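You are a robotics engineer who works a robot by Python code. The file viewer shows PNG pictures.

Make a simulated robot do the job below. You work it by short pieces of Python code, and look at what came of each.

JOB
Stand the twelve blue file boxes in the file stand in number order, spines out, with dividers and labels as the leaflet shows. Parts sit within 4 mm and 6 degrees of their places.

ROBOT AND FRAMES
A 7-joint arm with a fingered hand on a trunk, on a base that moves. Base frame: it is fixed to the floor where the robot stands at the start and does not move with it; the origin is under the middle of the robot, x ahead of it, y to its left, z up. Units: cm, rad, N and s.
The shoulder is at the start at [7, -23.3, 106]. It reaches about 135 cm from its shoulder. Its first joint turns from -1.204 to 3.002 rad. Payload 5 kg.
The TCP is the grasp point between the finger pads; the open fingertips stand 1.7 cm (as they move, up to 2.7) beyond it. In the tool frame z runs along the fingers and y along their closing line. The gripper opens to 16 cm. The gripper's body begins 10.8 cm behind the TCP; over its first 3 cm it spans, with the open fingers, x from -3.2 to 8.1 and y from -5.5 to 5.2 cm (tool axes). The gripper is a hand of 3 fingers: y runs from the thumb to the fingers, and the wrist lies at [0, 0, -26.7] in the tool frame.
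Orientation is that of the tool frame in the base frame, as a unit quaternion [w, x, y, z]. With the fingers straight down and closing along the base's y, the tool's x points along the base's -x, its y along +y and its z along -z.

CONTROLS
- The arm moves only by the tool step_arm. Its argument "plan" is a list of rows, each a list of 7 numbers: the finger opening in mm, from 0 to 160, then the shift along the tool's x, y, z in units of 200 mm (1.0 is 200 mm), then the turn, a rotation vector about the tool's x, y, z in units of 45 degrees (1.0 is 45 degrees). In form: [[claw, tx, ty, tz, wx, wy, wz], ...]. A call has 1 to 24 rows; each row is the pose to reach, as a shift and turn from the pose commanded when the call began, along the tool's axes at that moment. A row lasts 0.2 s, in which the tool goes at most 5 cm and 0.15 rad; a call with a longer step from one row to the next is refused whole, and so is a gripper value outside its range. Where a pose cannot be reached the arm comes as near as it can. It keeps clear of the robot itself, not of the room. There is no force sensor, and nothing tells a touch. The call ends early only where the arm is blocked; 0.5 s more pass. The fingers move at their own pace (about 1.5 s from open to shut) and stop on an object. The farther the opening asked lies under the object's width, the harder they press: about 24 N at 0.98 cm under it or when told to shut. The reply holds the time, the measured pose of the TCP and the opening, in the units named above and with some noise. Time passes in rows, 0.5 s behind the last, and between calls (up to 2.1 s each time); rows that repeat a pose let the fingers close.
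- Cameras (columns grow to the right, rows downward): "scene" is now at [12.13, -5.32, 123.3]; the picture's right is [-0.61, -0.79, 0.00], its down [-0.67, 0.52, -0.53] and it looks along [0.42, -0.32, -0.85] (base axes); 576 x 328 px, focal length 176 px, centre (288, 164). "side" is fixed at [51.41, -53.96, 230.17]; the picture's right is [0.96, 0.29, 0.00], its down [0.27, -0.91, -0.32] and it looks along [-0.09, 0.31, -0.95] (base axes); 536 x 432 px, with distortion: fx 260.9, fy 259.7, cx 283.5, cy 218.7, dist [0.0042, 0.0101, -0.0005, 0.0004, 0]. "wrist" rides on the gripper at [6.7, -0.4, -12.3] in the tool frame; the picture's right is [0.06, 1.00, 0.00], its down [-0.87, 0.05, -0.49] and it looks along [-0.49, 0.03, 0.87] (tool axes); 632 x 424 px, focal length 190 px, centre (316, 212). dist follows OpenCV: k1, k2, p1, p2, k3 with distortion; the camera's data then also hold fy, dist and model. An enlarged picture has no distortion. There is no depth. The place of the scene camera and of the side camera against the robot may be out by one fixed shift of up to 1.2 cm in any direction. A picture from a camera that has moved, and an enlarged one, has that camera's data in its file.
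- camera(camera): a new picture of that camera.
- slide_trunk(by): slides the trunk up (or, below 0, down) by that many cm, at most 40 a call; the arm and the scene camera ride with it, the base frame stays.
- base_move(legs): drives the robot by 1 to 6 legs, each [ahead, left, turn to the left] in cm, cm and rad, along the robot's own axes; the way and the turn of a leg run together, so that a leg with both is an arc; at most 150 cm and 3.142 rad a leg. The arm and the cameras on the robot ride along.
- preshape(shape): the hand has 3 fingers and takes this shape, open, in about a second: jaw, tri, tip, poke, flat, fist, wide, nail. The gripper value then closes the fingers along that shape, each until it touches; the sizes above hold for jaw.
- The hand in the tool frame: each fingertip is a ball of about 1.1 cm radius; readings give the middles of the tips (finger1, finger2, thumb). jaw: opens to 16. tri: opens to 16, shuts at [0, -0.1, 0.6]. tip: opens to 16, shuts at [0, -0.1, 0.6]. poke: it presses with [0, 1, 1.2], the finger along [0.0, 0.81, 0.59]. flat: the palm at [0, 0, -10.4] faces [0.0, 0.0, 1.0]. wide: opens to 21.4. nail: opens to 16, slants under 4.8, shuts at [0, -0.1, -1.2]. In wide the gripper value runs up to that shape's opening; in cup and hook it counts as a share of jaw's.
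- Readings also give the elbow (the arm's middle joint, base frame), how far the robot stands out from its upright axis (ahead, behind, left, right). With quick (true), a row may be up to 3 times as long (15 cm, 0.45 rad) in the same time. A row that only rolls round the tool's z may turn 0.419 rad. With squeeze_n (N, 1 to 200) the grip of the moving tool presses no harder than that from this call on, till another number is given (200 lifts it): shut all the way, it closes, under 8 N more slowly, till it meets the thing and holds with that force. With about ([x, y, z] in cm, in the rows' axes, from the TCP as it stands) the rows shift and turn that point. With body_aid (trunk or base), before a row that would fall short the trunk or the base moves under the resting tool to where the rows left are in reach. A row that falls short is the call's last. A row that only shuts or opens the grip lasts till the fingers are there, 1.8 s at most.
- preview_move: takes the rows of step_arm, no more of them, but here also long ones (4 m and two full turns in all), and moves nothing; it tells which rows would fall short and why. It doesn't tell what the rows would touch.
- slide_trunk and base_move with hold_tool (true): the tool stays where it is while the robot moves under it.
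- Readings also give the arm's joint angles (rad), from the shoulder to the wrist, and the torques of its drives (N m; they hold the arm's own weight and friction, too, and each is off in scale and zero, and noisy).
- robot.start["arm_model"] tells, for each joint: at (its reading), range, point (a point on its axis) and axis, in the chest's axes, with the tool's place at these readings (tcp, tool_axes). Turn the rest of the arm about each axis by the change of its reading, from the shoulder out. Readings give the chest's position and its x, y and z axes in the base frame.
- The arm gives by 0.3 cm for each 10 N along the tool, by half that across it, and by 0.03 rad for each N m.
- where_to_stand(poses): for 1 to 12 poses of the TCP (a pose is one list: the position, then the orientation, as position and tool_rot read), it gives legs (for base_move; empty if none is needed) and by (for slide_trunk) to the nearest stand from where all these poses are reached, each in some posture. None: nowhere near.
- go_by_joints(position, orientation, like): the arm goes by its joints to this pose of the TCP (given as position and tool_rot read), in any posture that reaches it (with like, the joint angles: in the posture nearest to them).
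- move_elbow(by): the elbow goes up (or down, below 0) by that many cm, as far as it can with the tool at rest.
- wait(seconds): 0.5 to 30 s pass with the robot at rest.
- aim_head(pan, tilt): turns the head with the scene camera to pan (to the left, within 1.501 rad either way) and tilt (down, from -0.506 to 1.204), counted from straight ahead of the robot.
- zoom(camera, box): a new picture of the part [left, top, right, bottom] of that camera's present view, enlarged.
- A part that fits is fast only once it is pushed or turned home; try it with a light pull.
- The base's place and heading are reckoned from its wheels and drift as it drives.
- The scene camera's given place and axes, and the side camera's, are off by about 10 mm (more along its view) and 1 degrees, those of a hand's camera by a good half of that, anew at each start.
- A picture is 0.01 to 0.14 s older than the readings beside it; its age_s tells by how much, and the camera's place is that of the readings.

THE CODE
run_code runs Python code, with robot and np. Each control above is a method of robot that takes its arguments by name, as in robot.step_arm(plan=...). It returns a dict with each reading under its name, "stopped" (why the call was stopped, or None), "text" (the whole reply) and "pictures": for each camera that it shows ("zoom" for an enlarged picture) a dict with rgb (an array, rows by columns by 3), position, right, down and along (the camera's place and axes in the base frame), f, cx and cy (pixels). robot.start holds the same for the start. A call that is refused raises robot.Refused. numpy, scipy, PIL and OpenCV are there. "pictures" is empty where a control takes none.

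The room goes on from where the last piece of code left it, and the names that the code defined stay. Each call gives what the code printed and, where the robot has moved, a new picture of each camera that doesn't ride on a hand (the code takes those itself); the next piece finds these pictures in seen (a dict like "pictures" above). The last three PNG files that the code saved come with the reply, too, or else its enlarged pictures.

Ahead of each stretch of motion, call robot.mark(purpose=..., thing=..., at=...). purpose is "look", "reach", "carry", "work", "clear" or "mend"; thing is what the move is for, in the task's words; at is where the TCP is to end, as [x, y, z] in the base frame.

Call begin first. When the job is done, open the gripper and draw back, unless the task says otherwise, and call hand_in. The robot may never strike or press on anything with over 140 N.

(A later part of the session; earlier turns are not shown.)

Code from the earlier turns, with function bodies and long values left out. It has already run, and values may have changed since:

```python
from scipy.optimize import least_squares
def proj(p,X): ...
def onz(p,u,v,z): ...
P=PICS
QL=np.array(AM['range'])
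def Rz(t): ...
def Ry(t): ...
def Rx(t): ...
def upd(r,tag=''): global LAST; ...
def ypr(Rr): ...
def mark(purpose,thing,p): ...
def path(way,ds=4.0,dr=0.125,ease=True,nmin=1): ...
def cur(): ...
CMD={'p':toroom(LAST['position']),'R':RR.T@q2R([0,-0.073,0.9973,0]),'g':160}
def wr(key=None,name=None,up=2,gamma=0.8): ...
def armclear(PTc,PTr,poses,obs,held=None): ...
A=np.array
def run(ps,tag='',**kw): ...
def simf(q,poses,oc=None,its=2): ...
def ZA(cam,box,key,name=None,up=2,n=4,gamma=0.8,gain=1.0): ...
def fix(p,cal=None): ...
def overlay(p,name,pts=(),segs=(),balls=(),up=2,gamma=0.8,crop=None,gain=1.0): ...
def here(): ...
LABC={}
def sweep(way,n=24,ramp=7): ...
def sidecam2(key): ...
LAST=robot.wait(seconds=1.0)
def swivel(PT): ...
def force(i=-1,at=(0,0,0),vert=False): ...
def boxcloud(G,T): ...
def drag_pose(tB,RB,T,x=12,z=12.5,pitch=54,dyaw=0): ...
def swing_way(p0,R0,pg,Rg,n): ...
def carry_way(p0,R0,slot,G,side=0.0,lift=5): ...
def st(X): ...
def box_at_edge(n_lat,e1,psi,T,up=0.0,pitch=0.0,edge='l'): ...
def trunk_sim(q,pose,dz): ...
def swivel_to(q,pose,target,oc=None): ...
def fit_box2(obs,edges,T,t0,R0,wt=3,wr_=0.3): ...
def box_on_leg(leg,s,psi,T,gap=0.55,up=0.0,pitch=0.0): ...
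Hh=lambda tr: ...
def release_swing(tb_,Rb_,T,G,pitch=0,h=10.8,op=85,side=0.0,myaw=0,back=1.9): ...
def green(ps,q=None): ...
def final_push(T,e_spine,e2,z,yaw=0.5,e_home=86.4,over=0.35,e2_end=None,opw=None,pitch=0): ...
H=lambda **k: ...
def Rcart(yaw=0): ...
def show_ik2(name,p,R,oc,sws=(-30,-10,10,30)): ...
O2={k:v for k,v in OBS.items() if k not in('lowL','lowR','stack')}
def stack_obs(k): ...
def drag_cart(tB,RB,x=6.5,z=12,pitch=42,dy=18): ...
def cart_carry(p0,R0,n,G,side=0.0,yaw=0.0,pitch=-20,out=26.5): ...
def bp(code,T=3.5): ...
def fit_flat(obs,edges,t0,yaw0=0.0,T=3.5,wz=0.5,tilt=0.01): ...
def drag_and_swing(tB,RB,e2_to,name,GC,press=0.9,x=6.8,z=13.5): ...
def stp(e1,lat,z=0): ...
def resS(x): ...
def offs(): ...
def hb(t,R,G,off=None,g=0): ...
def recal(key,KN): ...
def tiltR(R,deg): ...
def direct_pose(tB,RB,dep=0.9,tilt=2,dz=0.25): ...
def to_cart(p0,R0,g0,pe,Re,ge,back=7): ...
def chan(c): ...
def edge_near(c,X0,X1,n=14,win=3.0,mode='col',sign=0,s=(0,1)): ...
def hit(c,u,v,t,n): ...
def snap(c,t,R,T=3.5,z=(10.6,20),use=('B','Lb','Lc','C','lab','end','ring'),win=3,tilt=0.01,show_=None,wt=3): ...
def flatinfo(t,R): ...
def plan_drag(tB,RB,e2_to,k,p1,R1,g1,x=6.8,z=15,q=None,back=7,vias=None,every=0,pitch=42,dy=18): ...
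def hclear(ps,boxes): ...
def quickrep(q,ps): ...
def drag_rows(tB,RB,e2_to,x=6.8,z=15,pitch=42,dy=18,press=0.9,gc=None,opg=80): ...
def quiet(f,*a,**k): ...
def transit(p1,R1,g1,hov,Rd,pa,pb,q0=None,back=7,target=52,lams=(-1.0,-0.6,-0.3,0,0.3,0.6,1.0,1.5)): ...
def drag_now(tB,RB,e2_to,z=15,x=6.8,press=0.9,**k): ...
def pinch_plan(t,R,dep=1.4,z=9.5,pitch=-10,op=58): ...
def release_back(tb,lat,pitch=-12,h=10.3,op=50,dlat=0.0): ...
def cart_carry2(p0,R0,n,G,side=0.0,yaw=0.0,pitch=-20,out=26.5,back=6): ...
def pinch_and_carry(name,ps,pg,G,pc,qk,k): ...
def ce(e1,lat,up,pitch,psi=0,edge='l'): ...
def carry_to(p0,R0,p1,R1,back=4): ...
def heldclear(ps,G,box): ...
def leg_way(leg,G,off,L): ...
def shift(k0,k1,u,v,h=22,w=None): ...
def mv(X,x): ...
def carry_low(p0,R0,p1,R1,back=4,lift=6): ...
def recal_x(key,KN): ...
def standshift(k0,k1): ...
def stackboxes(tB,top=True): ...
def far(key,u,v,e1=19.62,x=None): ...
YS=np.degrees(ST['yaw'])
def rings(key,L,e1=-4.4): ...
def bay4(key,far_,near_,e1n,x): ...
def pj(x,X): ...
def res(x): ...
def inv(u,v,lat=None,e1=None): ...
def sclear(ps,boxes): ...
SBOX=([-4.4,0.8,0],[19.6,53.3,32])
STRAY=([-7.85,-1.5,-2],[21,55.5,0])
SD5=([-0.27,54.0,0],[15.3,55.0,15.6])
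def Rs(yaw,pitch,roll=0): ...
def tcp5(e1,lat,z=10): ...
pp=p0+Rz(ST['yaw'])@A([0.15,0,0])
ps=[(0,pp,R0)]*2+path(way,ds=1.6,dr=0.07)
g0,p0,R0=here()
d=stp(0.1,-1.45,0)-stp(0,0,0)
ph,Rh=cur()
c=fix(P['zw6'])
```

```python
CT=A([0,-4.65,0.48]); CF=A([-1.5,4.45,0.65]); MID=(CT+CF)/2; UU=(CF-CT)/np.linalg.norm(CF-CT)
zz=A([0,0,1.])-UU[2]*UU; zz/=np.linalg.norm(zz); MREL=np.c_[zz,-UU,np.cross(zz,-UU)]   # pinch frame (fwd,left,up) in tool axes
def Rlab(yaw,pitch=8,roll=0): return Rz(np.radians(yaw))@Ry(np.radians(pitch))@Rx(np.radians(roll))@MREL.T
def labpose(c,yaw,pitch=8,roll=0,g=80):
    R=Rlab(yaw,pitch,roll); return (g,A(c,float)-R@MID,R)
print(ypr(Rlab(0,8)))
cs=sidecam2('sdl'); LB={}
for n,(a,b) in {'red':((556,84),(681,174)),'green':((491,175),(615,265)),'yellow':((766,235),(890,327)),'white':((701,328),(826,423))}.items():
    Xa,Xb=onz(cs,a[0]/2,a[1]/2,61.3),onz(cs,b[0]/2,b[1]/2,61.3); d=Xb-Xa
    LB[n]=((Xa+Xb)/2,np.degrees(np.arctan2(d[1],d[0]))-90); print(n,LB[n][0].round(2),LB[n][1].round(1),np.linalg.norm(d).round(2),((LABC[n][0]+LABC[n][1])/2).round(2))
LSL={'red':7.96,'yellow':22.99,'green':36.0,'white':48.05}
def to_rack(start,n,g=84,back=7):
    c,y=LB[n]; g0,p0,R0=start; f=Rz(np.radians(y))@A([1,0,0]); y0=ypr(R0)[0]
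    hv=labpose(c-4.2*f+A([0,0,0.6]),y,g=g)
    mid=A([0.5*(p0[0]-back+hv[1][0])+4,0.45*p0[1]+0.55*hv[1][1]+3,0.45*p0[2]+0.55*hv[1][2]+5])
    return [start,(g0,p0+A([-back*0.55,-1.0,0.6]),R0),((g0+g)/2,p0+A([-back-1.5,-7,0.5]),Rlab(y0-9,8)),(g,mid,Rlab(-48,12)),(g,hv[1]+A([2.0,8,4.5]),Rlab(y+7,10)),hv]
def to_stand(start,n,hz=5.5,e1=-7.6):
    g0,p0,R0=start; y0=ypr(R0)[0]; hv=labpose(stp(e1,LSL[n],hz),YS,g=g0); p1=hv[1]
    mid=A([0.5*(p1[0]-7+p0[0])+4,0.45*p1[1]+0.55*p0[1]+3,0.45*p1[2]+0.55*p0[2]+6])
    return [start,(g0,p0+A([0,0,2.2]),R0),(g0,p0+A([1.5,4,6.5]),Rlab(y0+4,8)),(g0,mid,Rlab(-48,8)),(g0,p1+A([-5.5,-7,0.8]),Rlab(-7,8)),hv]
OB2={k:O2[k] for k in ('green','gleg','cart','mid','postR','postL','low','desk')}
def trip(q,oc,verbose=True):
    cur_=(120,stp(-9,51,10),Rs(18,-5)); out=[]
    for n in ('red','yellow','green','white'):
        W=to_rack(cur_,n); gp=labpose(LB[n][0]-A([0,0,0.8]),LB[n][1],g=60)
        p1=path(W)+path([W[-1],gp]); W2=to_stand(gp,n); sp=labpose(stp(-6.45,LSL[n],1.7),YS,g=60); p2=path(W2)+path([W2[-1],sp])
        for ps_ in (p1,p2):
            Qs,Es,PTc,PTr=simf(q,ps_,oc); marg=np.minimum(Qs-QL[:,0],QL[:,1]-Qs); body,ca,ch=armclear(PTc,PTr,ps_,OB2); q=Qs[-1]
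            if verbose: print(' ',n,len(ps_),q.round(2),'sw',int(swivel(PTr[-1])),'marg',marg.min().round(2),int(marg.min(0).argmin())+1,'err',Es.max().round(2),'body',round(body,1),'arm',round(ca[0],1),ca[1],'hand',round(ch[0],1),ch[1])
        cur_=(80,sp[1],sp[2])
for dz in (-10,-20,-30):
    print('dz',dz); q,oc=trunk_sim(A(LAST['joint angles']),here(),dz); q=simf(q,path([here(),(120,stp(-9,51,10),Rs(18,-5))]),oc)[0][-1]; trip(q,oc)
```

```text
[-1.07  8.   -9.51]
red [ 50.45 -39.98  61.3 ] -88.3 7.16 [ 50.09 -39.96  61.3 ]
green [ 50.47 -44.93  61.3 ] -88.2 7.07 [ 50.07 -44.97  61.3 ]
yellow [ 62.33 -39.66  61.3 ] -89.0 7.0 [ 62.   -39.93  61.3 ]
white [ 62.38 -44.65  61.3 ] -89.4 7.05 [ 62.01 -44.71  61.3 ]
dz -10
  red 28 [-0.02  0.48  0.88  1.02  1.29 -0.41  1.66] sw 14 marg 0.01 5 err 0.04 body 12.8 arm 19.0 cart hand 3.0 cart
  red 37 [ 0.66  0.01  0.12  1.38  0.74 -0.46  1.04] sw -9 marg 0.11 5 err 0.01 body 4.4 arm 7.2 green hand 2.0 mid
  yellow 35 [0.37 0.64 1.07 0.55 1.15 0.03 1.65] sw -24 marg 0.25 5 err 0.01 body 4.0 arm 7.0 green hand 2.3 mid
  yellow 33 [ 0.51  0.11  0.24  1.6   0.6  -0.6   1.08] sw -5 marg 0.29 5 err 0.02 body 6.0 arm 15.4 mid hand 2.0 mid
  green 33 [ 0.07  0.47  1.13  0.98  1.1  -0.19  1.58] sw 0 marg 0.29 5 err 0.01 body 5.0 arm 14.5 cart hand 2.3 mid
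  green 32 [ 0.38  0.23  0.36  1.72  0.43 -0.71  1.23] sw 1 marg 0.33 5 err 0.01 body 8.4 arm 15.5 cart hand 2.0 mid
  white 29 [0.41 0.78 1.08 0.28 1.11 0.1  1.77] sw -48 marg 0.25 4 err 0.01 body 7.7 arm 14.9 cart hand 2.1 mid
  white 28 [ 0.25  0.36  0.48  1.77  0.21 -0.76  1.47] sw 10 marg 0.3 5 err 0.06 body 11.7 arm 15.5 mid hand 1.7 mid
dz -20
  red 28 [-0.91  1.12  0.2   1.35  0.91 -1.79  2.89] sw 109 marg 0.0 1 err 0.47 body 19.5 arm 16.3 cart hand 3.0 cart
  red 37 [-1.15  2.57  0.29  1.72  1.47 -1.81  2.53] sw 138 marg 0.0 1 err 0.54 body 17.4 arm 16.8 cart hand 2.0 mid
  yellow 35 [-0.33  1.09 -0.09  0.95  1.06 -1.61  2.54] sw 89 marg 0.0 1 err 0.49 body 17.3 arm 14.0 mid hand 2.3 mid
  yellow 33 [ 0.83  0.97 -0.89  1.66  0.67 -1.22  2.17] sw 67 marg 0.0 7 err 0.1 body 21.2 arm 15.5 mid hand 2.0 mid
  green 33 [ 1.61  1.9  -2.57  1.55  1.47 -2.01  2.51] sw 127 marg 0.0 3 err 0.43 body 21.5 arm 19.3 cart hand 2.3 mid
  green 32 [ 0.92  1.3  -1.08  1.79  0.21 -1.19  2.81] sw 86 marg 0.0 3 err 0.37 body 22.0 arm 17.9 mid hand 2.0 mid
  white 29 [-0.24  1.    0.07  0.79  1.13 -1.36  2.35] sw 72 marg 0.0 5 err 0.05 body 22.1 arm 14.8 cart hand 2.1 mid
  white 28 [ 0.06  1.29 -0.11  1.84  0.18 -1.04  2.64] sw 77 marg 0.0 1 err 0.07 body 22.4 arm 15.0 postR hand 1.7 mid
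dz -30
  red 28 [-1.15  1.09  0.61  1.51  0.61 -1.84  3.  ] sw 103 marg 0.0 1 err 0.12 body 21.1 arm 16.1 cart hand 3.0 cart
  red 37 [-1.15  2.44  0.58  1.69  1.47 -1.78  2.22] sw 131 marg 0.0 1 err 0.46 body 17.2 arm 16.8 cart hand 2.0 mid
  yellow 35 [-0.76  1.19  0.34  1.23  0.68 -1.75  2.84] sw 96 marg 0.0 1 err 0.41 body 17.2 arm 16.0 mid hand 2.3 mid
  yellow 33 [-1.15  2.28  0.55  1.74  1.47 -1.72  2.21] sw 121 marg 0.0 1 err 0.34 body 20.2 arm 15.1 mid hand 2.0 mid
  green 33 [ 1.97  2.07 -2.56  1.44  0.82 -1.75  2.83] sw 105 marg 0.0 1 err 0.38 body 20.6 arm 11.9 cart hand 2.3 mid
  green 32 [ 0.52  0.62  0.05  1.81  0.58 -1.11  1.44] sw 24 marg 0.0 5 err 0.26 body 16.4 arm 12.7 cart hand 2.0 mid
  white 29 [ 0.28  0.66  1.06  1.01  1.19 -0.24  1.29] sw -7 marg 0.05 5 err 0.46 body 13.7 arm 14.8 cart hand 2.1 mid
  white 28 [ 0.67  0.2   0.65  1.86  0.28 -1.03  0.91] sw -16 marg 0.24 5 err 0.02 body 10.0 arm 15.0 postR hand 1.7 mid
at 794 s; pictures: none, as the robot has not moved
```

```python
def to_rack(start,n,g=84,back=7,lam=0,mu=0):
    c,y=LB[n]; g0,p0,R0=start; f=Rz(np.radians(y))@A([1,0,0]); y0=ypr(R0)[0]
    hv=labpose(c-4.2*f+A([0,0,0.6]),y,g=g)
    mid=A([0.5*(p0[0]-back+hv[1][0])+4,0.45*p0[1]+0.55*hv[1][1]+3,0.45*p0[2]+0.55*hv[1][2]+5])
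    return [start,(g0,p0+A([-back*0.55,-1.0,0.6]),R0),((g0+g)/2,p0+A([-back-1.5,-7,0.5]),Rlab(min(y0,5)-9,8+0.25*mu)),(g,mid,Rlab(-48+lam,12+mu)),(g,hv[1]+A([2.0,8,4.5]),Rlab(y+7,10+0.4*mu)),hv]
def to_stand(start,n,hz=5.5,e1=-7.6,lam=0,mu=0):
    g0,p0,R0=start; y0=ypr(R0)[0]; hv=labpose(stp(e1,LSL[n],hz),YS,g=g0); p1=hv[1]
    mid=A([0.5*(p1[0]-7+p0[0])+4,0.45*p1[1]+0.55*p0[1]+3,0.45*p1[2]+0.55*p0[2]+6])
    return [start,(g0,p0+A([0,0,2.2]),R0),(g0,p0+A([1.5,4,6.5]),Rlab(y0+4,8+0.2*mu)),(g0,mid,Rlab(-48+lam,8+mu)),(g0,p1+A([-5.5,-7,0.8]),Rlab(-7,8+0.2*mu)),hv]
def ev(q,ps_,oc):
    Qs,Es,PTc,PTr=simf(q,ps_,oc); marg=np.minimum(Qs-QL[:,0],QL[:,1]-Qs); body,ca,ch=armclear(PTc,PTr,ps_,OB2)
    return Qs[-1],dict(n=len(ps_),sw=int(swivel(PTr[-1])),marg=float(marg.min().round(2)),j=int(marg.min(0).argmin())+1,err=float(Es.max().round(2)),body=round(float(body),1),arm=(round(float(ca[0]),1),ca[1]),hand=(round(float(ch[0]),1),ch[1]))
pr=(110,stp(-9.5,51,9),Rs(8,-3))
for dz in (-10,-14,-18):
    q1=simf(A(LAST['joint angles']),path([here(),pr]))[0][-1]; q1,oc=trunk_sim(q1,pr,dz)
    for lam in (-10,0,10):
      for mu in (0,15):
        W=to_rack(pr,'red',lam=lam,mu=mu,back=4); gp=labpose(LB['red'][0]-A([0,0,0.8]),LB['red'][1],g=60)
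        q2,r=ev(q1,path(W)+path([W[-1],gp]),oc); W2=to_stand(gp,'red'); q3,r3=ev(q2,path(W2),oc); print(dz,lam,mu,q2.round(2),r,'|',r3['sw'],r3['marg'],r3['body'],r3['arm'])
```

```text
-10 -10 0 [ 0.03  0.45  0.98  1.04  1.23 -0.3   1.6 ] {'n': 28, 'sw': 7, 'marg': 0.01, 'j': 5, 'err': 0.03, 'body': 11.5, 'arm': (19.1, 'cart'), 'hand': (3.0, 'cart')} | -11 0.19 4.0 (6.2, 'green')
-10 -10 15 [-0.52  1.02 -0.14  1.06  1.16 -1.65  2.66] {'n': 28, 'sw': 101, 'marg': 0.0, 'j': 6, 'err': 0.06, 'body': 16.5, 'arm': (17.1, 'cart'), 'hand': (3.0, 'cart')} | 77 0.0 19.4 (17.4, 'cart')
-10 0 0 [-0.03  0.49  0.87  1.02  1.29 -0.41  1.67] {'n': 27, 'sw': 15, 'marg': 0.01, 'j': 5, 'err': 0.03, 'body': 12.9, 'arm': (19.0, 'cart'), 'hand': (3.0, 'cart')} | -9 0.11 4.4 (7.2, 'green')
-10 0 15 [-0.54  1.02 -0.12  1.08  1.09 -1.66  2.74] {'n': 28, 'sw': 102, 'marg': 0.02, 'j': 5, 'err': 0.02, 'body': 16.5, 'arm': (17.2, 'cart'), 'hand': (3.0, 'cart')} | 77 0.0 19.4 (17.5, 'cart')
-10 10 0 [-0.04  0.49  0.85  1.02  1.3  -0.44  1.68] {'n': 27, 'sw': 17, 'marg': 0.01, 'j': 5, 'err': 0.02, 'body': 13.1, 'arm': (19.0, 'cart'), 'hand': (3.0, 'cart')} | -9 0.09 4.5 (7.4, 'green')
-10 10 15 [-0.54  1.02 -0.12  1.08  1.1  -1.66  2.73] {'n': 28, 'sw': 102, 'marg': 0.03, 'j': 5, 'err': 0.02, 'body': 16.5, 'arm': (17.2, 'cart'), 'hand': (3.0, 'cart')} | 77 0.0 19.4 (17.5, 'cart')
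-14 -10 0 [ 0.05  0.43  1.03  1.15  1.22 -0.29  1.49] {'n': 28, 'sw': 4, 'marg': 0.01, 'j': 5, 'err': 0.11, 'body': 11.4, 'arm': (19.0, 'cart'), 'hand': (3.0, 'cart')} | -13 0.2 4.1 (4.9, 'green')
-14 -10 15 [-0.67  1.08 -0.04  1.19  1.06 -1.73  2.78] {'n': 28, 'sw': 106, 'marg': 0.05, 'j': 6, 'err': 0.02, 'body': 17.1, 'arm': (16.6, 'cart'), 'hand': (3.0, 'cart')} | 139 0.0 17.4 (17.0, 'cart')
-14 0 0 [-0.02  0.47  0.93  1.13  1.29 -0.39  1.55] {'n': 27, 'sw': 12, 'marg': 0.01, 'j': 5, 'err': 0.03, 'body': 12.7, 'arm': (19.0, 'cart'), 'hand': (3.0, 'cart')} | -12 0.13 4.4 (5.8, 'green')
-14 0 15 [-0.67  1.08 -0.03  1.19  1.05 -1.73  2.79] {'n': 28, 'sw': 106, 'marg': 0.08, 'j': 1, 'err': 0.02, 'body': 17.1, 'arm': (16.6, 'cart'), 'hand': (3.0, 'cart')} | 139 0.0 17.4 (17.1, 'cart')
-14 10 0 [-0.03  0.48  0.91  1.13  1.3  -0.42  1.56] {'n': 27, 'sw': 14, 'marg': 0.01, 'j': 5, 'err': 0.02, 'body': 13.0, 'arm': (19.0, 'cart'), 'hand': (3.0, 'cart')} | -11 0.11 4.4 (6.0, 'green')
-14 10 15 [-0.67  1.08 -0.03  1.19  1.05 -1.73  2.79] {'n': 28, 'sw': 106, 'marg': 0.04, 'j': 1, 'err': 0.01, 'body': 17.1, 'arm': (16.6, 'cart'), 'hand': (3.0, 'cart')} | 139 0.0 17.4 (17.1, 'cart')
-18 -10 0 [-0.83  1.11  0.12  1.3   0.93 -1.77  2.87] {'n': 28, 'sw': 108, 'marg': 0.0, 'j': 1, 'err': 0.33, 'body': 17.7, 'arm': (16.4, 'cart'), 'hand': (3.0, 'cart')} | 134 0.0 17.7 (16.9, 'cart')
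-18 -10 15 [-0.84  1.11  0.14  1.31  0.89 -1.77  2.91] {'n': 28, 'sw': 108, 'marg': 0.02, 'j': 7, 'err': 0.03, 'body': 17.7, 'arm': (16.5, 'cart'), 'hand': (3.0, 'cart')} | 134 0.0 17.7 (17.1, 'cart')
-18 0 0 [ 1.3   1.73 -2.57  1.63  1.47 -2.01  2.82] {'n': 27, 'sw': 144, 'marg': 0.0, 'j': 3, 'err': 0.43, 'body': 17.7, 'arm': (20.9, 'cart'), 'hand': (3.0, 'cart')} | 134 0.0 17.7 (21.1, 'cart')
-18 0 15 [-0.84  1.11  0.14  1.31  0.89 -1.77  2.91] {'n': 28, 'sw': 108, 'marg': 0.01, 'j': 1, 'err': 0.02, 'body': 17.7, 'arm': (16.5, 'cart'), 'hand': (3.0, 'cart')} | 134 0.0 17.7 (17.1, 'cart')
-18 10 0 [-0.02  0.46  0.96  1.22  1.3  -0.41  1.45] {'n': 27, 'sw': 11, 'marg': 0.01, 'j': 5, 'err': 0.03, 'body': 13.0, 'arm': (19.0, 'cart'), 'hand': (3.0, 'cart')} | -14 0.12 4.6 (5.1, 'gleg')
-18 10 15 [-0.85  1.11  0.15  1.31  0.88 -1.77  2.91] {'n': 28, 'sw': 108, 'marg': 0.01, 'j': 7, 'err': 0.01, 'body': 17.7, 'arm': (16.5, 'cart'), 'hand': (3.0, 'cart')} | 134 0.0 17.7 (17.1, 'cart')
at 794 s; pictures: none, as the robot has not moved
```

```python
for dz in (-8,-12):
    q1=simf(A(LAST['joint angles']),path([here(),pr]))[0][-1]; q1,oc=trunk_sim(q1,pr,dz)
    for n in ('red',):
     for lam in (-12,0,12):
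      for mu in (-10,-20,-30):
        W=to_rack(pr,n,lam=lam,mu=mu,back=4); gp=labpose(LB[n][0]-A([0,0,0.8]),LB[n][1],g=60)
        q2,r=ev(q1,path(W)+path([W[-1],gp]),oc); W2=to_stand(gp,n); q3,r3=ev(q2,path(W2),oc); print(dz,n,lam,mu,q2.round(2),r,'|',r3['sw'],r3['marg'],r3['body'],r3['arm'])
```

```text
-8 red -12 -10 [ 0.03  0.46  0.96  0.98  1.23 -0.3   1.66] {'n': 28, 'sw': 7, 'marg': 0.02, 'j': 5, 'err': 0.03, 'body': 11.6, 'arm': (19.1, 'cart'), 'hand': (3.0, 'cart')} | -9 0.18 4.0 (7.1, 'green')
-8 red -12 -20 [ 0.06  0.44  1.01  0.99  1.2  -0.25  1.63] {'n': 27, 'sw': 4, 'marg': 0.09, 'j': 5, 'err': 0.03, 'body': 11.2, 'arm': (19.1, 'cart'), 'hand': (3.0, 'cart')} | -10 0.21 3.9 (6.6, 'green')
-8 red -12 -30 [ 0.08  0.43  1.05  1.    1.18 -0.21  1.6 ] {'n': 27, 'sw': 1, 'marg': 0.13, 'j': 5, 'err': 0.03, 'body': 10.8, 'arm': (19.1, 'cart'), 'hand': (3.0, 'cart')} | -11 0.24 3.7 (6.1, 'green')
-8 red 0 -10 [ 0.01  0.47  0.93  0.98  1.24 -0.33  1.68] {'n': 27, 'sw': 10, 'marg': 0.09, 'j': 5, 'err': 0.02, 'body': 11.9, 'arm': (19.1, 'cart'), 'hand': (3.0, 'cart')} | -9 0.16 4.2 (7.4, 'green')
-8 red 0 -20 [ 0.04  0.45  0.98  0.99  1.21 -0.27  1.64] {'n': 27, 'sw': 6, 'marg': 0.13, 'j': 5, 'err': 0.02, 'body': 11.3, 'arm': (19.1, 'cart'), 'hand': (3.0, 'cart')} | -10 0.2 3.9 (6.9, 'green')
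-8 red 0 -30 [ 0.07  0.44  1.03  1.    1.19 -0.22  1.61] {'n': 27, 'sw': 2, 'marg': 0.16, 'j': 5, 'err': 0.02, 'body': 10.8, 'arm': (19.1, 'cart'), 'hand': (3.0, 'cart')} | -11 0.23 3.7 (6.3, 'green')
-8 red 12 -10 [ 0.02  0.47  0.93  0.98  1.24 -0.33  1.68] {'n': 27, 'sw': 10, 'marg': 0.09, 'j': 5, 'err': 0.02, 'body': 11.7, 'arm': (19.1, 'cart'), 'hand': (3.0, 'cart')} | -9 0.16 4.2 (7.4, 'green')
-8 red 12 -20 [ 0.05  0.45  0.99  0.99  1.21 -0.27  1.64] {'n': 27, 'sw': 5, 'marg': 0.13, 'j': 5, 'err': 0.02, 'body': 10.9, 'arm': (19.1, 'cart'), 'hand': (3.0, 'cart')} | -10 0.2 3.9 (6.8, 'green')
-8 red 12 -30 [ 0.07  0.43  1.04  1.    1.18 -0.22  1.61] {'n': 27, 'sw': 2, 'marg': 0.17, 'j': 5, 'err': 0.02, 'body': 10.4, 'arm': (19.1, 'cart'), 'hand': (3.0, 'cart')} | -11 0.23 3.7 (6.3, 'green')
-12 red -12 -10 [ 0.03  0.44  1.    1.1   1.23 -0.31  1.55] {'n': 28, 'sw': 6, 'marg': 0.01, 'j': 5, 'err': 0.03, 'body': 11.7, 'arm': (19.0, 'cart'), 'hand': (3.0, 'cart')} | -12 0.19 4.1 (5.6, 'green')
-12 red -12 -20 [ 0.03  0.44  1.    1.1   1.23 -0.3   1.55] {'n': 27, 'sw': 6, 'marg': 0.04, 'j': 5, 'err': 0.03, 'body': 11.7, 'arm': (19.0, 'cart'), 'hand': (3.0, 'cart')} | -12 0.19 4.1 (5.6, 'green')
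-12 red -12 -30 [ 0.06  0.43  1.04  1.1   1.2  -0.26  1.52] {'n': 27, 'sw': 3, 'marg': 0.1, 'j': 5, 'err': 0.03, 'body': 11.2, 'arm': (19.0, 'cart'), 'hand': (3.0, 'cart')} | -12 0.22 3.9 (5.2, 'green')
-12 red 0 -10 [-0.01  0.47  0.92  1.08  1.28 -0.38  1.59] {'n': 27, 'sw': 12, 'marg': 0.03, 'j': 5, 'err': 0.03, 'body': 12.5, 'arm': (19.0, 'cart'), 'hand': (3.0, 'cart')} | -11 0.13 4.3 (6.2, 'green')
-12 red 0 -20 [ 0.02  0.45  0.98  1.09  1.24 -0.33  1.56] {'n': 27, 'sw': 8, 'marg': 0.09, 'j': 5, 'err': 0.03, 'body': 11.8, 'arm': (19.0, 'cart'), 'hand': (3.0, 'cart')} | -11 0.17 4.1 (5.8, 'green')
-12 red 0 -30 [ 0.05  0.43  1.03  1.1   1.21 -0.28  1.53] {'n': 27, 'sw': 4, 'marg': 0.13, 'j': 5, 'err': 0.03, 'body': 11.3, 'arm': (19.0, 'cart'), 'hand': (3.0, 'cart')} | -12 0.21 4.0 (5.3, 'green')
-12 red 12 -10 [-0.01  0.47  0.92  1.08  1.28 -0.38  1.6 ] {'n': 27, 'sw': 12, 'marg': 0.04, 'j': 5, 'err': 0.02, 'body': 12.4, 'arm': (19.0, 'cart'), 'hand': (3.0, 'cart')} | -11 0.13 4.3 (6.3, 'green')
-12 red 12 -20 [ 0.02  0.45  0.98  1.09  1.24 -0.32  1.56] {'n': 27, 'sw': 7, 'marg': 0.1, 'j': 5, 'err': 0.02, 'body': 11.6, 'arm': (19.0, 'cart'), 'hand': (3.0, 'cart')} | -11 0.18 4.1 (5.7, 'green')
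-12 red 12 -30 [ 0.05  0.43  1.03  1.1   1.21 -0.27  1.53] {'n': 27, 'sw': 4, 'marg': 0.14, 'j': 5, 'err': 0.02, 'body': 10.9, 'arm': (19.0, 'cart'), 'hand': (3.0, 'cart')} | -12 0.21 4.0 (5.3, 'green')
at 794 s; pictures: none, as the robot has not moved
```

```python
SB01=([-4.4,0.8,0],[19.6,53.3,32]); SLAB1=([-6.7,4.4,0],[-6.2,11.5,2.6])
def thumbpose(tip,yaw,pitch,roll,op):
    R=Rs(yaw,pitch,roll); return (op*10,stp(*tip)-R@A([0,-op/2-1.2,0.52]),R)
def clr(ps): return min(sclear(ps,[SB01,STRAY,SLAB1]).min(),hclear(ps,[O2['postL'],O2['mid'],O2['braceL']]).min())
res_=[]
for roll in (-45,-60,-75,-90):
  for op in (12,16):
    for yaw in (-10,-5,0,5,10):
      for pitch in (-15,-25,-35,-45):
        ps_=[thumbpose((-1.2,-2.0,13),yaw,pitch,roll,op),thumbpose((-0.35,-1.05,13),yaw,pitch,roll,op)]
        res_.append((round(clr(ps_),2),roll,op,yaw,pitch))
res_.sort(reverse=True); print(res_[:25])
```

```text
[(np.float64(0.15), -45, 16, 0, -35), (np.float64(0.12), -60, 16, 0, -25), (np.float64(0.1), -60, 16, 0, -35), (np.float64(0.1), -75, 16, 5, -25), (np.float64(0.09), -90, 16, 5, -35), (np.float64(0.07), -60, 16, 5, -25), (np.float64(0.07), -60, 16, 0, -45), (np.float64(0.07), -75, 16, 5, -35), (np.float64(0.07), -75, 16, 0, -25), (np.float64(0.06), -75, 16, 0, -35), (np.float64(0.04), -60, 16, 5, -35), (np.float64(0.04), -75, 16, 0, -45), (np.float64(0.04), -90, 16, 5, -25), (np.float64(0.02), -45, 16, 5, -35), (np.float64(0.02), -45, 16, 0, -45), (np.float64(0.0), -90, 16, 0, -35), (np.float64(-0.02), -75, 12, 5, -25), (np.float64(-0.02), -90, 16, 0, -45), (np.float64(-0.05), -75, 12, 5, -35), (np.float64(-0.05), -90, 12, 0, -45), (np.float64(-0.07), -60, 12, 5, -35), (np.float64(-0.15), -60, 12, 5, -45), (np.float64(-0.15), -75, 12, 5, -45), (np.float64(-0.16), -90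, 12, 5, -25), (np.float64(-0.2), -45, 16, 0, -25)]
at 794 s; pictures: none, as the robot has not moved
```

```python
for dz in (-6,-12):
    q1=simf(A(LAST['joint angles']),path([here(),pr]))[0][-1]; q1,oc=trunk_sim(q1,pr,dz)
    W=to_rack(pr,'red',lam=5,mu=-25,back=4); gp=labpose(LB['red'][0]-A([0,0,0.8]),LB['red'][1],g=60)
    q2,r=ev(q1,path(W)+path([W[-1],gp]),oc); print(dz,r)
    for lam,mu in ((0,0),(-12,0),(12,0)):
        W2=to_stand(gp,'red',lam=lam,mu=mu); sp=labpose(stp(-6.45,LSL['red'],1.7),YS,g=60); q3,r3=ev(q2,path(W2)+path([W2[-1],sp]),oc); print('  ',lam,mu,q3.round(2),r3)
    for roll,pitch in ((-45,-35),(-60,-28),(-80,-28)):
        tp=thumbpose((-1.2,-2.0,13),2,pitch,roll,16)
        q4,r4=ev(q3,path([sp,(100,sp[1]+A([-8,0,3]),sp[2]),(160,tp[1]+A([-9,-2,-2]),tp[2]),tp]),oc); print('    ',roll,q4.round(2),r4)
```

```text
-6 {'n': 27, 'sw': 2, 'marg': 0.16, 'j': 5, 'err': 0.02, 'body': 10.7, 'arm': (19.1, 'cart'), 'hand': (3.0, 'cart')}
   0 0 [ 0.63  0.01  0.13  1.34  0.71 -0.41  1.08] {'n': 37, 'sw': -9, 'marg': 0.22, 'j': 5, 'err': 0.01, 'body': 3.8, 'arm': (7.2, 'green'), 'hand': (2.0, 'mid')}
   -12 0 [ 0.64 -0.04  0.21  1.35  0.67 -0.37  1.02] {'n': 37, 'sw': -14, 'marg': 0.15, 'j': 5, 'err': 0.01, 'body': 2.7, 'arm': (4.5, 'green'), 'hand': (2.0, 'mid')}
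   12 0 [ 0.63  0.03  0.09  1.34  0.73 -0.43  1.12] {'n': 37, 'sw': -7, 'marg': 0.24, 'j': 5, 'err': 0.01, 'body': 4.5, 'arm': (8.9, 'green'), 'hand': (2.0, 'mid')}
     -45 [ 0.73  0.23 -0.21  1.06  0.78  0.27  0.89] {'n': 14, 'sw': 11, 'marg': 0.39, 'j': 2, 'err': 0.01, 'body': 4.4, 'arm': (8.0, 'green'), 'hand': (2.5, 'mid')}
     -60 [ 0.75  0.24 -0.27  1.13  0.81  0.05  0.6 ] {'n': 15, 'sw': 14, 'marg': 0.39, 'j': 2, 'err': 0.01, 'body': 4.4, 'arm': (8.0, 'green'), 'hand': (2.5, 'mid')}
     -80 [ 0.8   0.25 -0.38  1.08  0.88  0.01  0.29] {'n': 17, 'sw': 17, 'marg': 0.39, 'j': 2, 'err': 0.01, 'body': 4.4, 'arm': (8.0, 'green'), 'hand': (1.2, 'postL')}
-12 {'n': 27, 'sw': 6, 'marg': 0.11, 'j': 5, 'err': 0.02, 'body': 11.5, 'arm': (19.0, 'cart'), 'hand': (3.0, 'cart')}
   0 0 [ 0.68 -0.01  0.16  1.4   0.73 -0.46  0.99] {'n': 37, 'sw': -12, 'marg': 0.19, 'j': 5, 'err': 0.01, 'body': 4.1, 'arm': (5.6, 'green'), 'hand': (2.0, 'mid')}
   -12 0 [ 0.69 -0.06  0.23  1.4   0.7  -0.42  0.93] {'n': 37, 'sw': -16, 'marg': 0.12, 'j': 5, 'err': 0.01, 'body': 3.2, 'arm': (2.7, 'green'), 'hand': (2.0, 'mid')}
   12 0 [ 0.67  0.03  0.09  1.39  0.77 -0.49  1.04] {'n': 37, 'sw': -7, 'marg': 0.2, 'j': 5, 'err': 0.01, 'body': 5.1, 'arm': (8.3, 'green'), 'hand': (2.0, 'mid')}
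     -45 [ 0.75  0.25 -0.22  1.14  0.76  0.18  0.84] {'n': 14, 'sw': 12, 'marg': 0.39, 'j': 2, 'err': 0.01, 'body': 4.9, 'arm': (8.0, 'green'), 'hand': (2.5, 'mid')}
     -60 [ 0.78  0.26 -0.28  1.19  0.79 -0.03  0.54] {'n': 15, 'sw': 15, 'marg': 0.39, 'j': 2, 'err': 0.01, 'body': 4.9, 'arm': (8.0, 'green'), 'hand': (2.5, 'mid')}
     -80 [ 0.83  0.27 -0.38  1.14  0.86 -0.06  0.24] {'n': 17, 'sw': 18, 'marg': 0.39, 'j': 2, 'err': 0.01, 'body': 4.9, 'arm': (8.0, 'green'), 'hand': (1.2, 'postL')}
at 794 s; pictures: none, as the robot has not moved
```

```python
g0,p0,R0=here(); c,y=LB['red']; f=Rz(np.radians(y))@A([1,0,0]); hv=labpose(c-4.6*f+A([0,0,0.8+12]),y,g=84); best=[]
for lam in (0,12):
  for mu in (-15,-25,-35):
    W=[(g0,p0,R0),(120,p0+A([-1.8,-1.6,0]),R0),(112,p0+A([-9,-4.5,0]),Rs(12,-5,-3)),(100,A([72,10,97]),Rlab(-18,-4+0.3*mu)),(90,A([64,-10,89]),Rlab(-48+lam,12+mu)),(84,hv[1]+A([2.5,7,4]),Rlab(y+9,10+0.4*mu)),hv]
    pc,qk=quiet(sweep,W,24,6); q2,r=ev(A(LAST['joint angles']),pc,None); q3,oc=trunk_sim(q2,hv,-12)
    print(lam,mu,qk,q2.round(2),r, sclear(pc,[SBOX,SD5])[:8],hclear(pc,[O2['tape']]).min().round(1)); best.append(pc)
```

```text
0 -15 True [ 0.09  0.37  1.04  1.21  1.24 -0.24  1.43] {'n': 24, 'sw': 0, 'marg': 0.22, 'j': 5, 'err': 0.02, 'body': 9.8, 'arm': (13.1, 'mid'), 'hand': (5.9, 'mid')} [-0.91 -0.08  1.96  3.82  7.14  9.48 10.37 11.87] 5.4
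0 -25 True [ 0.11  0.36  1.07  1.22  1.22 -0.21  1.41] {'n': 24, 'sw': -1, 'marg': 0.25, 'j': 5, 'err': 0.02, 'body': 9.6, 'arm': (13.1, 'mid'), 'hand': (5.9, 'mid')} [-0.91 -0.08  1.95  3.82  7.31  9.5  10.38 11.9 ] 5.4
0 -35 True [ 0.13  0.35  1.1   1.23  1.19 -0.18  1.39] {'n': 24, 'sw': -4, 'marg': 0.27, 'j': 5, 'err': 0.02, 'body': 9.5, 'arm': (13.1, 'mid'), 'hand': (5.9, 'mid')} [-0.92 -0.08  2.07  3.88  7.39  9.54 10.39 11.99] 5.4
12 -15 True [ 0.09  0.37  1.03  1.21  1.25 -0.24  1.43] {'n': 24, 'sw': 1, 'marg': 0.21, 'j': 5, 'err': 0.02, 'body': 9.7, 'arm': (13.1, 'mid'), 'hand': (5.9, 'mid')} [-0.92 -0.08  1.96  3.82  7.22  9.5  10.4  11.96] 5.4
12 -25 True [ 0.11  0.36  1.06  1.22  1.22 -0.21  1.42] {'n': 24, 'sw': -1, 'marg': 0.24, 'j': 5, 'err': 0.02, 'body': 9.4, 'arm': (13.1, 'mid'), 'hand': (5.9, 'mid')} [-0.92 -0.08  1.96  3.82  7.31  9.52 10.39 11.95] 5.4
12 -35 True [ 0.13  0.35  1.09  1.23  1.2  -0.18  1.4 ] {'n': 24, 'sw': -3, 'marg': 0.27, 'j': 5, 'err': 0.02, 'body': 9.3, 'arm': (13.1, 'mid'), 'hand': (5.9, 'mid')} [-0.92 -0.08  2.08  3.89  7.49  9.57 10.43 12.05] 5.4
at 794 s; pictures: none, as the robot has not moved
```

```python
mu=-12; lam=0
W=[(g0,p0,R0),(120,p0+A([-1.8,-1.6,0]),R0),(112,p0+A([-9,-4.5,0]),Rs(12,-5,-3)),(100,A([72,10,97]),Rlab(-18,-4+0.3*mu)),(90,A([64,-10,89]),Rlab(-48+lam,12+mu)),(84,hv[1]+A([2.5,7,4]),Rlab(y+9,10+0.4*mu)),hv]
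pc,qk=sweep(W,24,6); print(ev(A(LAST['joint angles']),pc,None))
mark('reach','red label 01-03',hv[1]-A([0,0,12])); ok=run(pc,'tored',quick=qk)
if ok:
    z0=LAST['chest position'][2]; upd(robot.slide_trunk(by=-12),'trunk'); CMD['p']=CMD['p']+A([0,0,-12]); print(offs()[0],LAST['fingertips'])
    wr('w114'); wr('w114','w114.png')
    ZA('side',[215,285,285,350],'sd114','sd114.png',up=2,n=4)
```

```text
sweep: max step 4.9 0.151
(array([ 0.09,  0.37,  1.03,  1.21,  1.25, -0.25,  1.44]), {'n': 24, 'sw': 1, 'marg': 0.21, 'j': 5, 'err': 0.02, 'body': 9.9, 'arm': (13.1, 'mid'), 'hand': (5.9, 'mid')})
tored t 798.7 stop None room [ 50.05 -34.68  74.96] ypr [-89.52   7.74  -9.45] open 8.41 q [ 0.1   0.36  1.06  1.24  1.23 -0.22  1.41] el [ 9. 15. 81.] zc 132.05
   model [ 0.09  0.37  1.03  1.21  1.25 -0.25  1.44]
trunk t 800.7 stop None room [ 50.09 -34.82  63.15] ypr [-89.4    7.77  -9.33] open 8.41 q [ 0.1   0.36  1.05  1.24  1.24 -0.22  1.41] el [ 9. 15. 69.] zc 119.82
[ 0.24 -0.1  -0.22] [[1.46, 5.33, 0.57], [-1.59, 5.3, 0.56], [0.01, -5.34, 0.51]]
at 801 s; pictures: scene, side, w114.png, sd114.png
```

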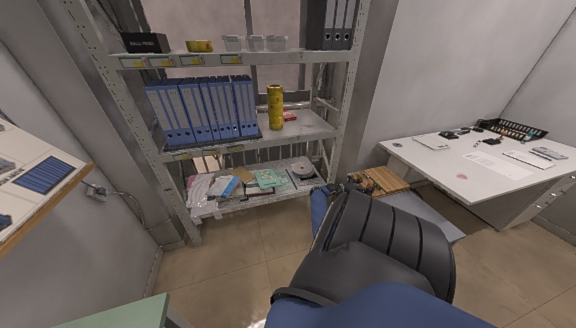

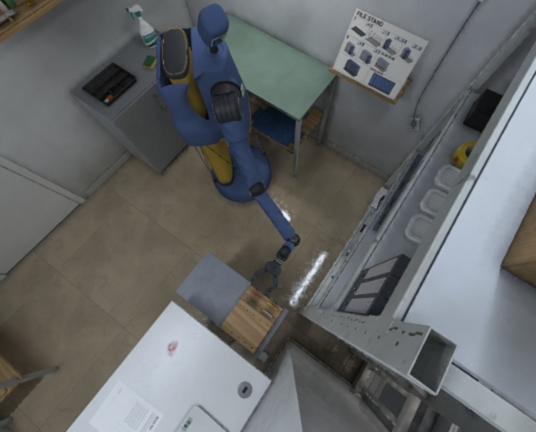

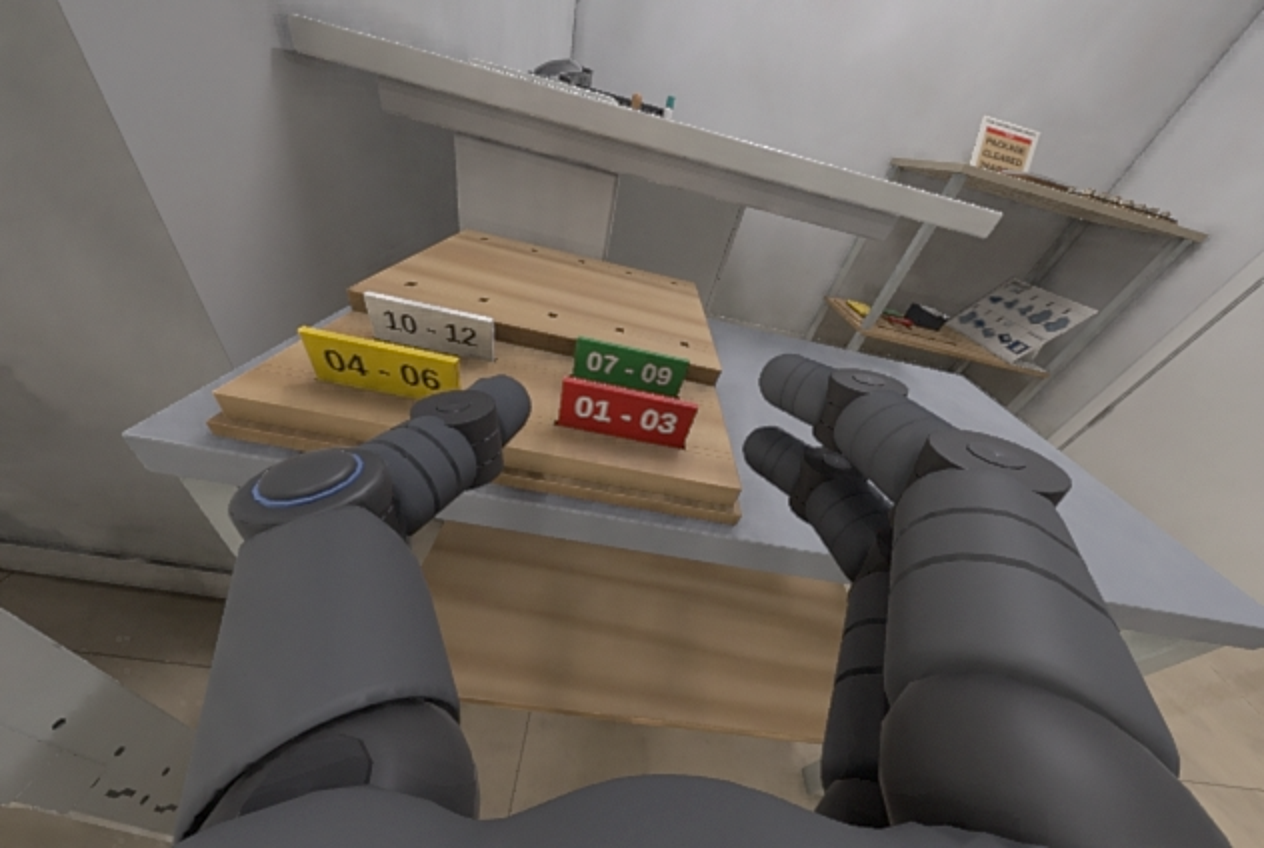

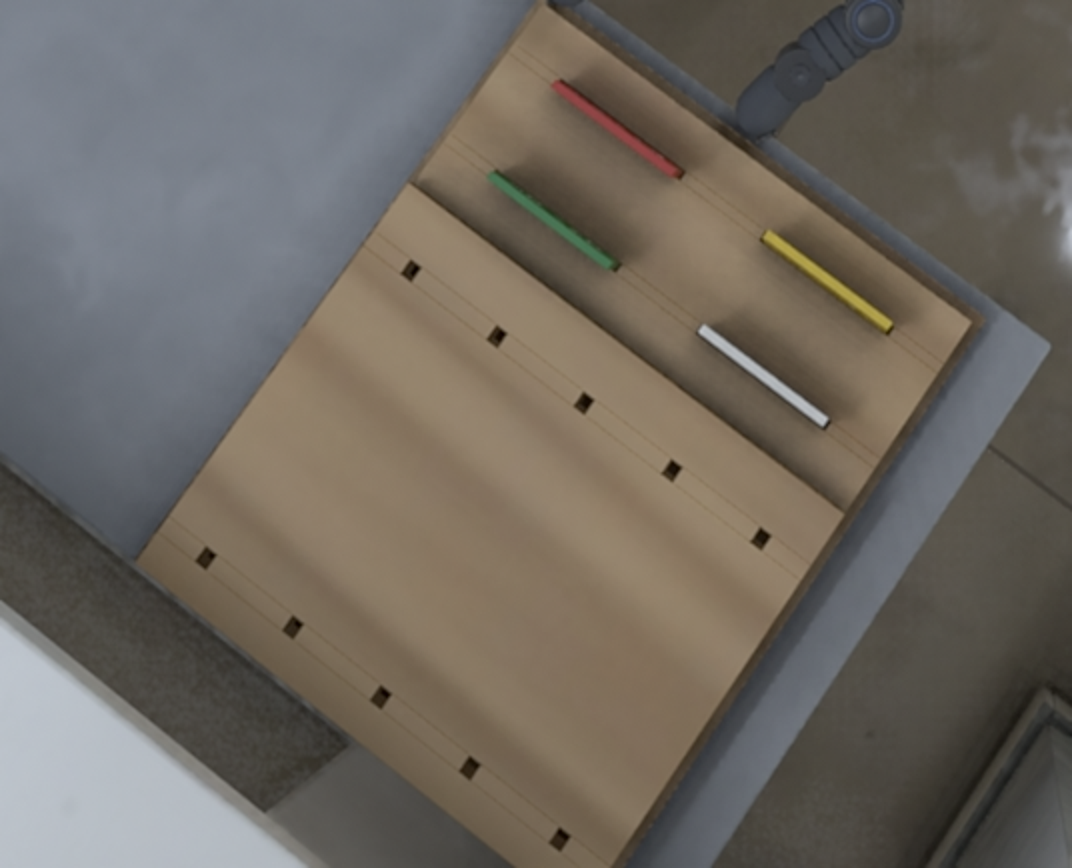

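```python
ZA('wrist',[265,165,365,232],'zl1','zl1.png',up=2,gamma=0.8)
ZA('wrist',[140,135,260,215],'zl2','zl2.png',up=2,gamma=0.8)
ZA('scene',[135,65,275,165],'s114','s114.png',up=2)
```

```text
at 801 s; pictures: zl1.png, zl2.png, s114.png
```

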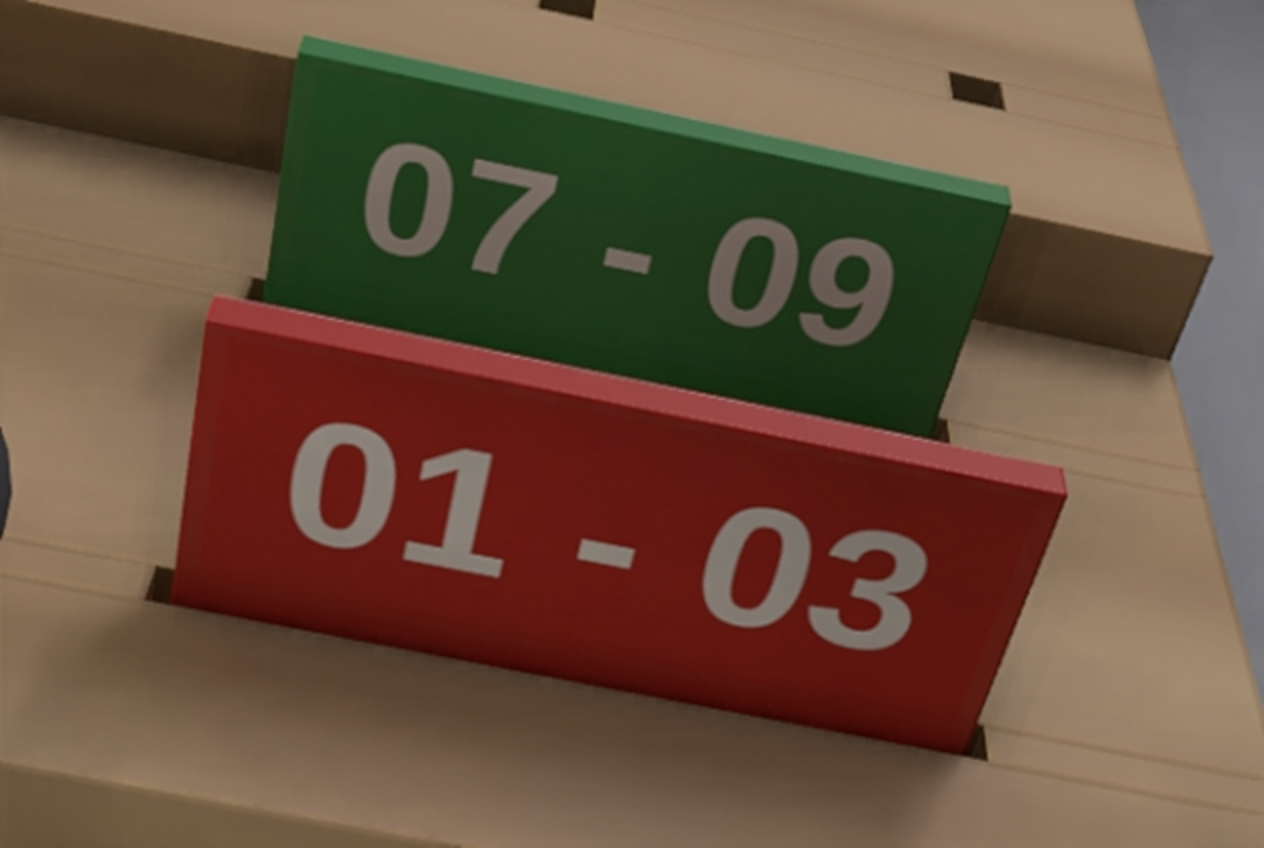

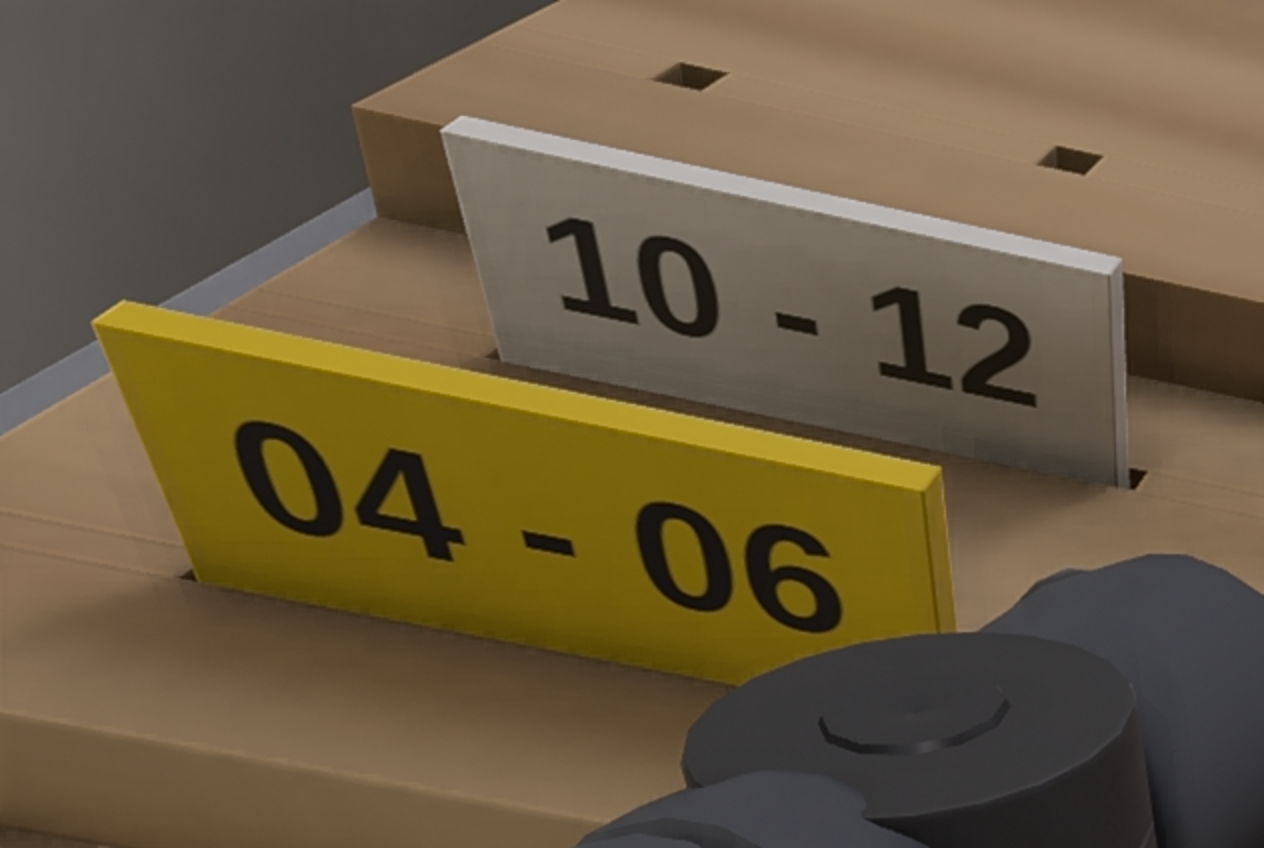

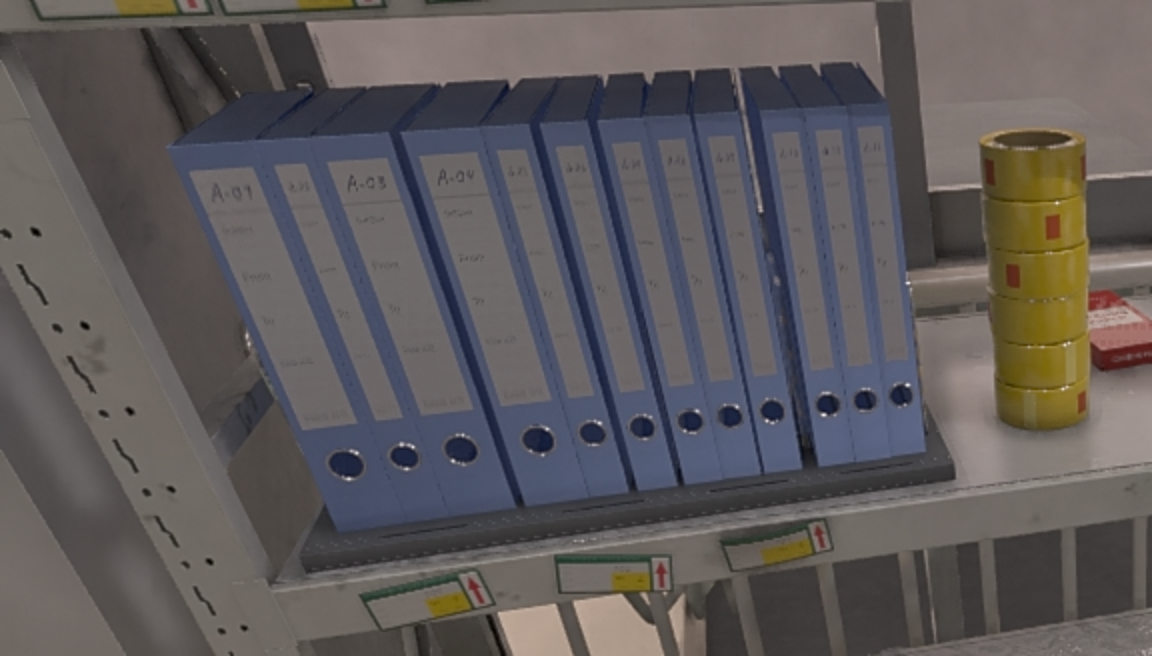

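```python
LWD=7.0
def Rl(yaw,pitch=0,roll=0): return Rz(np.radians(yaw))@Ry(np.radians(pitch))@Rx(np.radians(roll))
def fit_label(c,D,x0,t=None,h=None,wroll=1.0):
    """x: top centre (3), yaw, pitch, roll, thickness, height; D: corner name -> 2x px"""
    def corners(x):
        R=Rl(*x[3:6]); T_,H=x[6],x[7]
        return {k:x[:3]+R@A([(-1 if 'f' in k else 1)*T_/2,(1 if 'L' in k else -1)*LWD/2,-H if k[0]=='B' else 0]) for k in D}
    def res(x):
        C=corners(x); return np.r_[np.concatenate([proj(c,C[k])[0]*2-A(D[k]) for k in D])/1.5,(x[6]-(t or 0.4))/(0.003 if t else 0.1),(x[7]-(h or 2.9))/(0.003 if h else 1),x[5]/wroll*0.1,x[4]/30]
    o=least_squares(res,np.r_[x0,t or 0.4,h or 2.9]); print('label',o.x.round(2),'res',np.abs(o.fun[:-4]*1.5).max().round(1)); return o.x
c=fix(P['zl1'])
xr=fit_label(c,{'TfL':(207,320),'TbL':(214,296),'TfR':(1067,495),'TbR':(1061,467),'BfL':(171,604),'BfR':(966,754)},np.r_[LB['red'][0],-89,0,0])
xg=fit_label(c,{'TfL':(299,53),'TbL':(304,36),'TfR':(1011,206),'TbR':(1007,187)},np.r_[LB['green'][0],-89,0,0],t=xr[6])
zp=xr[2]-xr[7]; print([onz(c,u/2,v/2,zp).round(2) for u,v in [(146,599),(155,566),(987,759),(983,727)]])
c2=fix(P['zl2'])
xy=fit_label(c2,{'TfL':(92,322),'TbL':(123,300),'TfR':(922,490),'TbR':(941,467),'BfL':(198,582)},np.r_[LB['yellow'][0],-89,0,0])
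xw=fit_label(c2,{'TfL':(440,132),'TbL':(463,116),'TfR':(1107,274),'TbR':(1122,258),'BfL':(502,360),'BfR':(1116,487)},np.r_[LB['white'][0],-89,0,0])
cs=sidecam2('sd114'); ph,Rh=cur(); th=ph+Rh@A(LAST['fingertips'][2]); print('thumb',th,proj(cs,th)*2)
```

```text
label [ 50.21 -39.86  60.94 -89.26   0.98  -0.14   0.4    2.81] res 1.1
label [ 50.28 -44.78  60.95 -88.28   0.58   0.35   0.4    2.9 ] res 0.2
[array([ 53.91, -39.56,  58.12]), array([ 53.93, -40.03,  58.12]), array([ 46.5 , -39.67,  58.12]), array([ 46.51, -40.11,  58.12])]
label [ 62.25 -39.4   60.93 -89.33  -4.34  -0.07   0.4    2.79] res 0.8
label [ 62.25 -44.3   60.99 -90.13  -4.02  -0.53   0.42   2.75] res 1.3
thumb [ 55.37 -35.16  62.23] [[764.45 104.85]]
at 801 s; pictures: none, as the robot has not moved
```

```python
def cmdpose(pose):
    o=offs(); return (pose[0],pose[1]+o[0],o[1]@pose[2])
g0,p0,R0=here(); gp=cmdpose(labpose(xr[:3]-A([0,0,0.8]),xr[3],g=84))
ps=path([here(),(84,gp[1]+A([0,1.8,0.35]),gp[2]),gp],ds=1.4)
print(ev(A(LAST['joint angles']),ps,None))
mark('reach','red label 01-03',gp[1]); run(ps,'atred')
ph,Rh=cur(); print([(ph+Rh@A(t)).round(2) for t in LAST['fingertips']],offs()[0])
wr('w115'); ZA('wrist',[220,160,410,270],'zl3',n=2)
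c=fix(P['zl3']); ph,Rh=c['hp'],c['hR']
overlay(c,'zl3.png',balls=[(ph+Rh@A(t),1.1) for t in LAST['fingertips']])
ZA('side',[235,285,275,320],'sd115','sd115.png',up=2,n=4)
```

```text
(array([ 0.11,  0.42,  1.1 ,  1.09,  1.17, -0.2 ,  1.49]), {'n': 6, 'sw': -1, 'marg': 0.24, 'j': 5, 'err': 0.0, 'body': 12.5, 'arm': (18.9, 'cart'), 'hand': (2.4, 'cart')})
atred t 802.3 stop None room [ 50.19 -39.37  60.81] ypr [-90.74   8.22  -9.51] open 8.41 q [ 0.11  0.41  1.1   1.1   1.18 -0.2   1.49] el [11. 13. 70.] zc 119.81
   model [ 0.11  0.42  1.1   1.09  1.17 -0.2   1.49]
[array([ 45.17, -40.2 ,  63.03]), array([ 44.7 , -39.75,  60.04]), array([ 55.45, -39.81,  59.87])] [ 0.28 -0.15 -0.07]
at 802 s; pictures: scene, side, zl3.png, sd115.png
```

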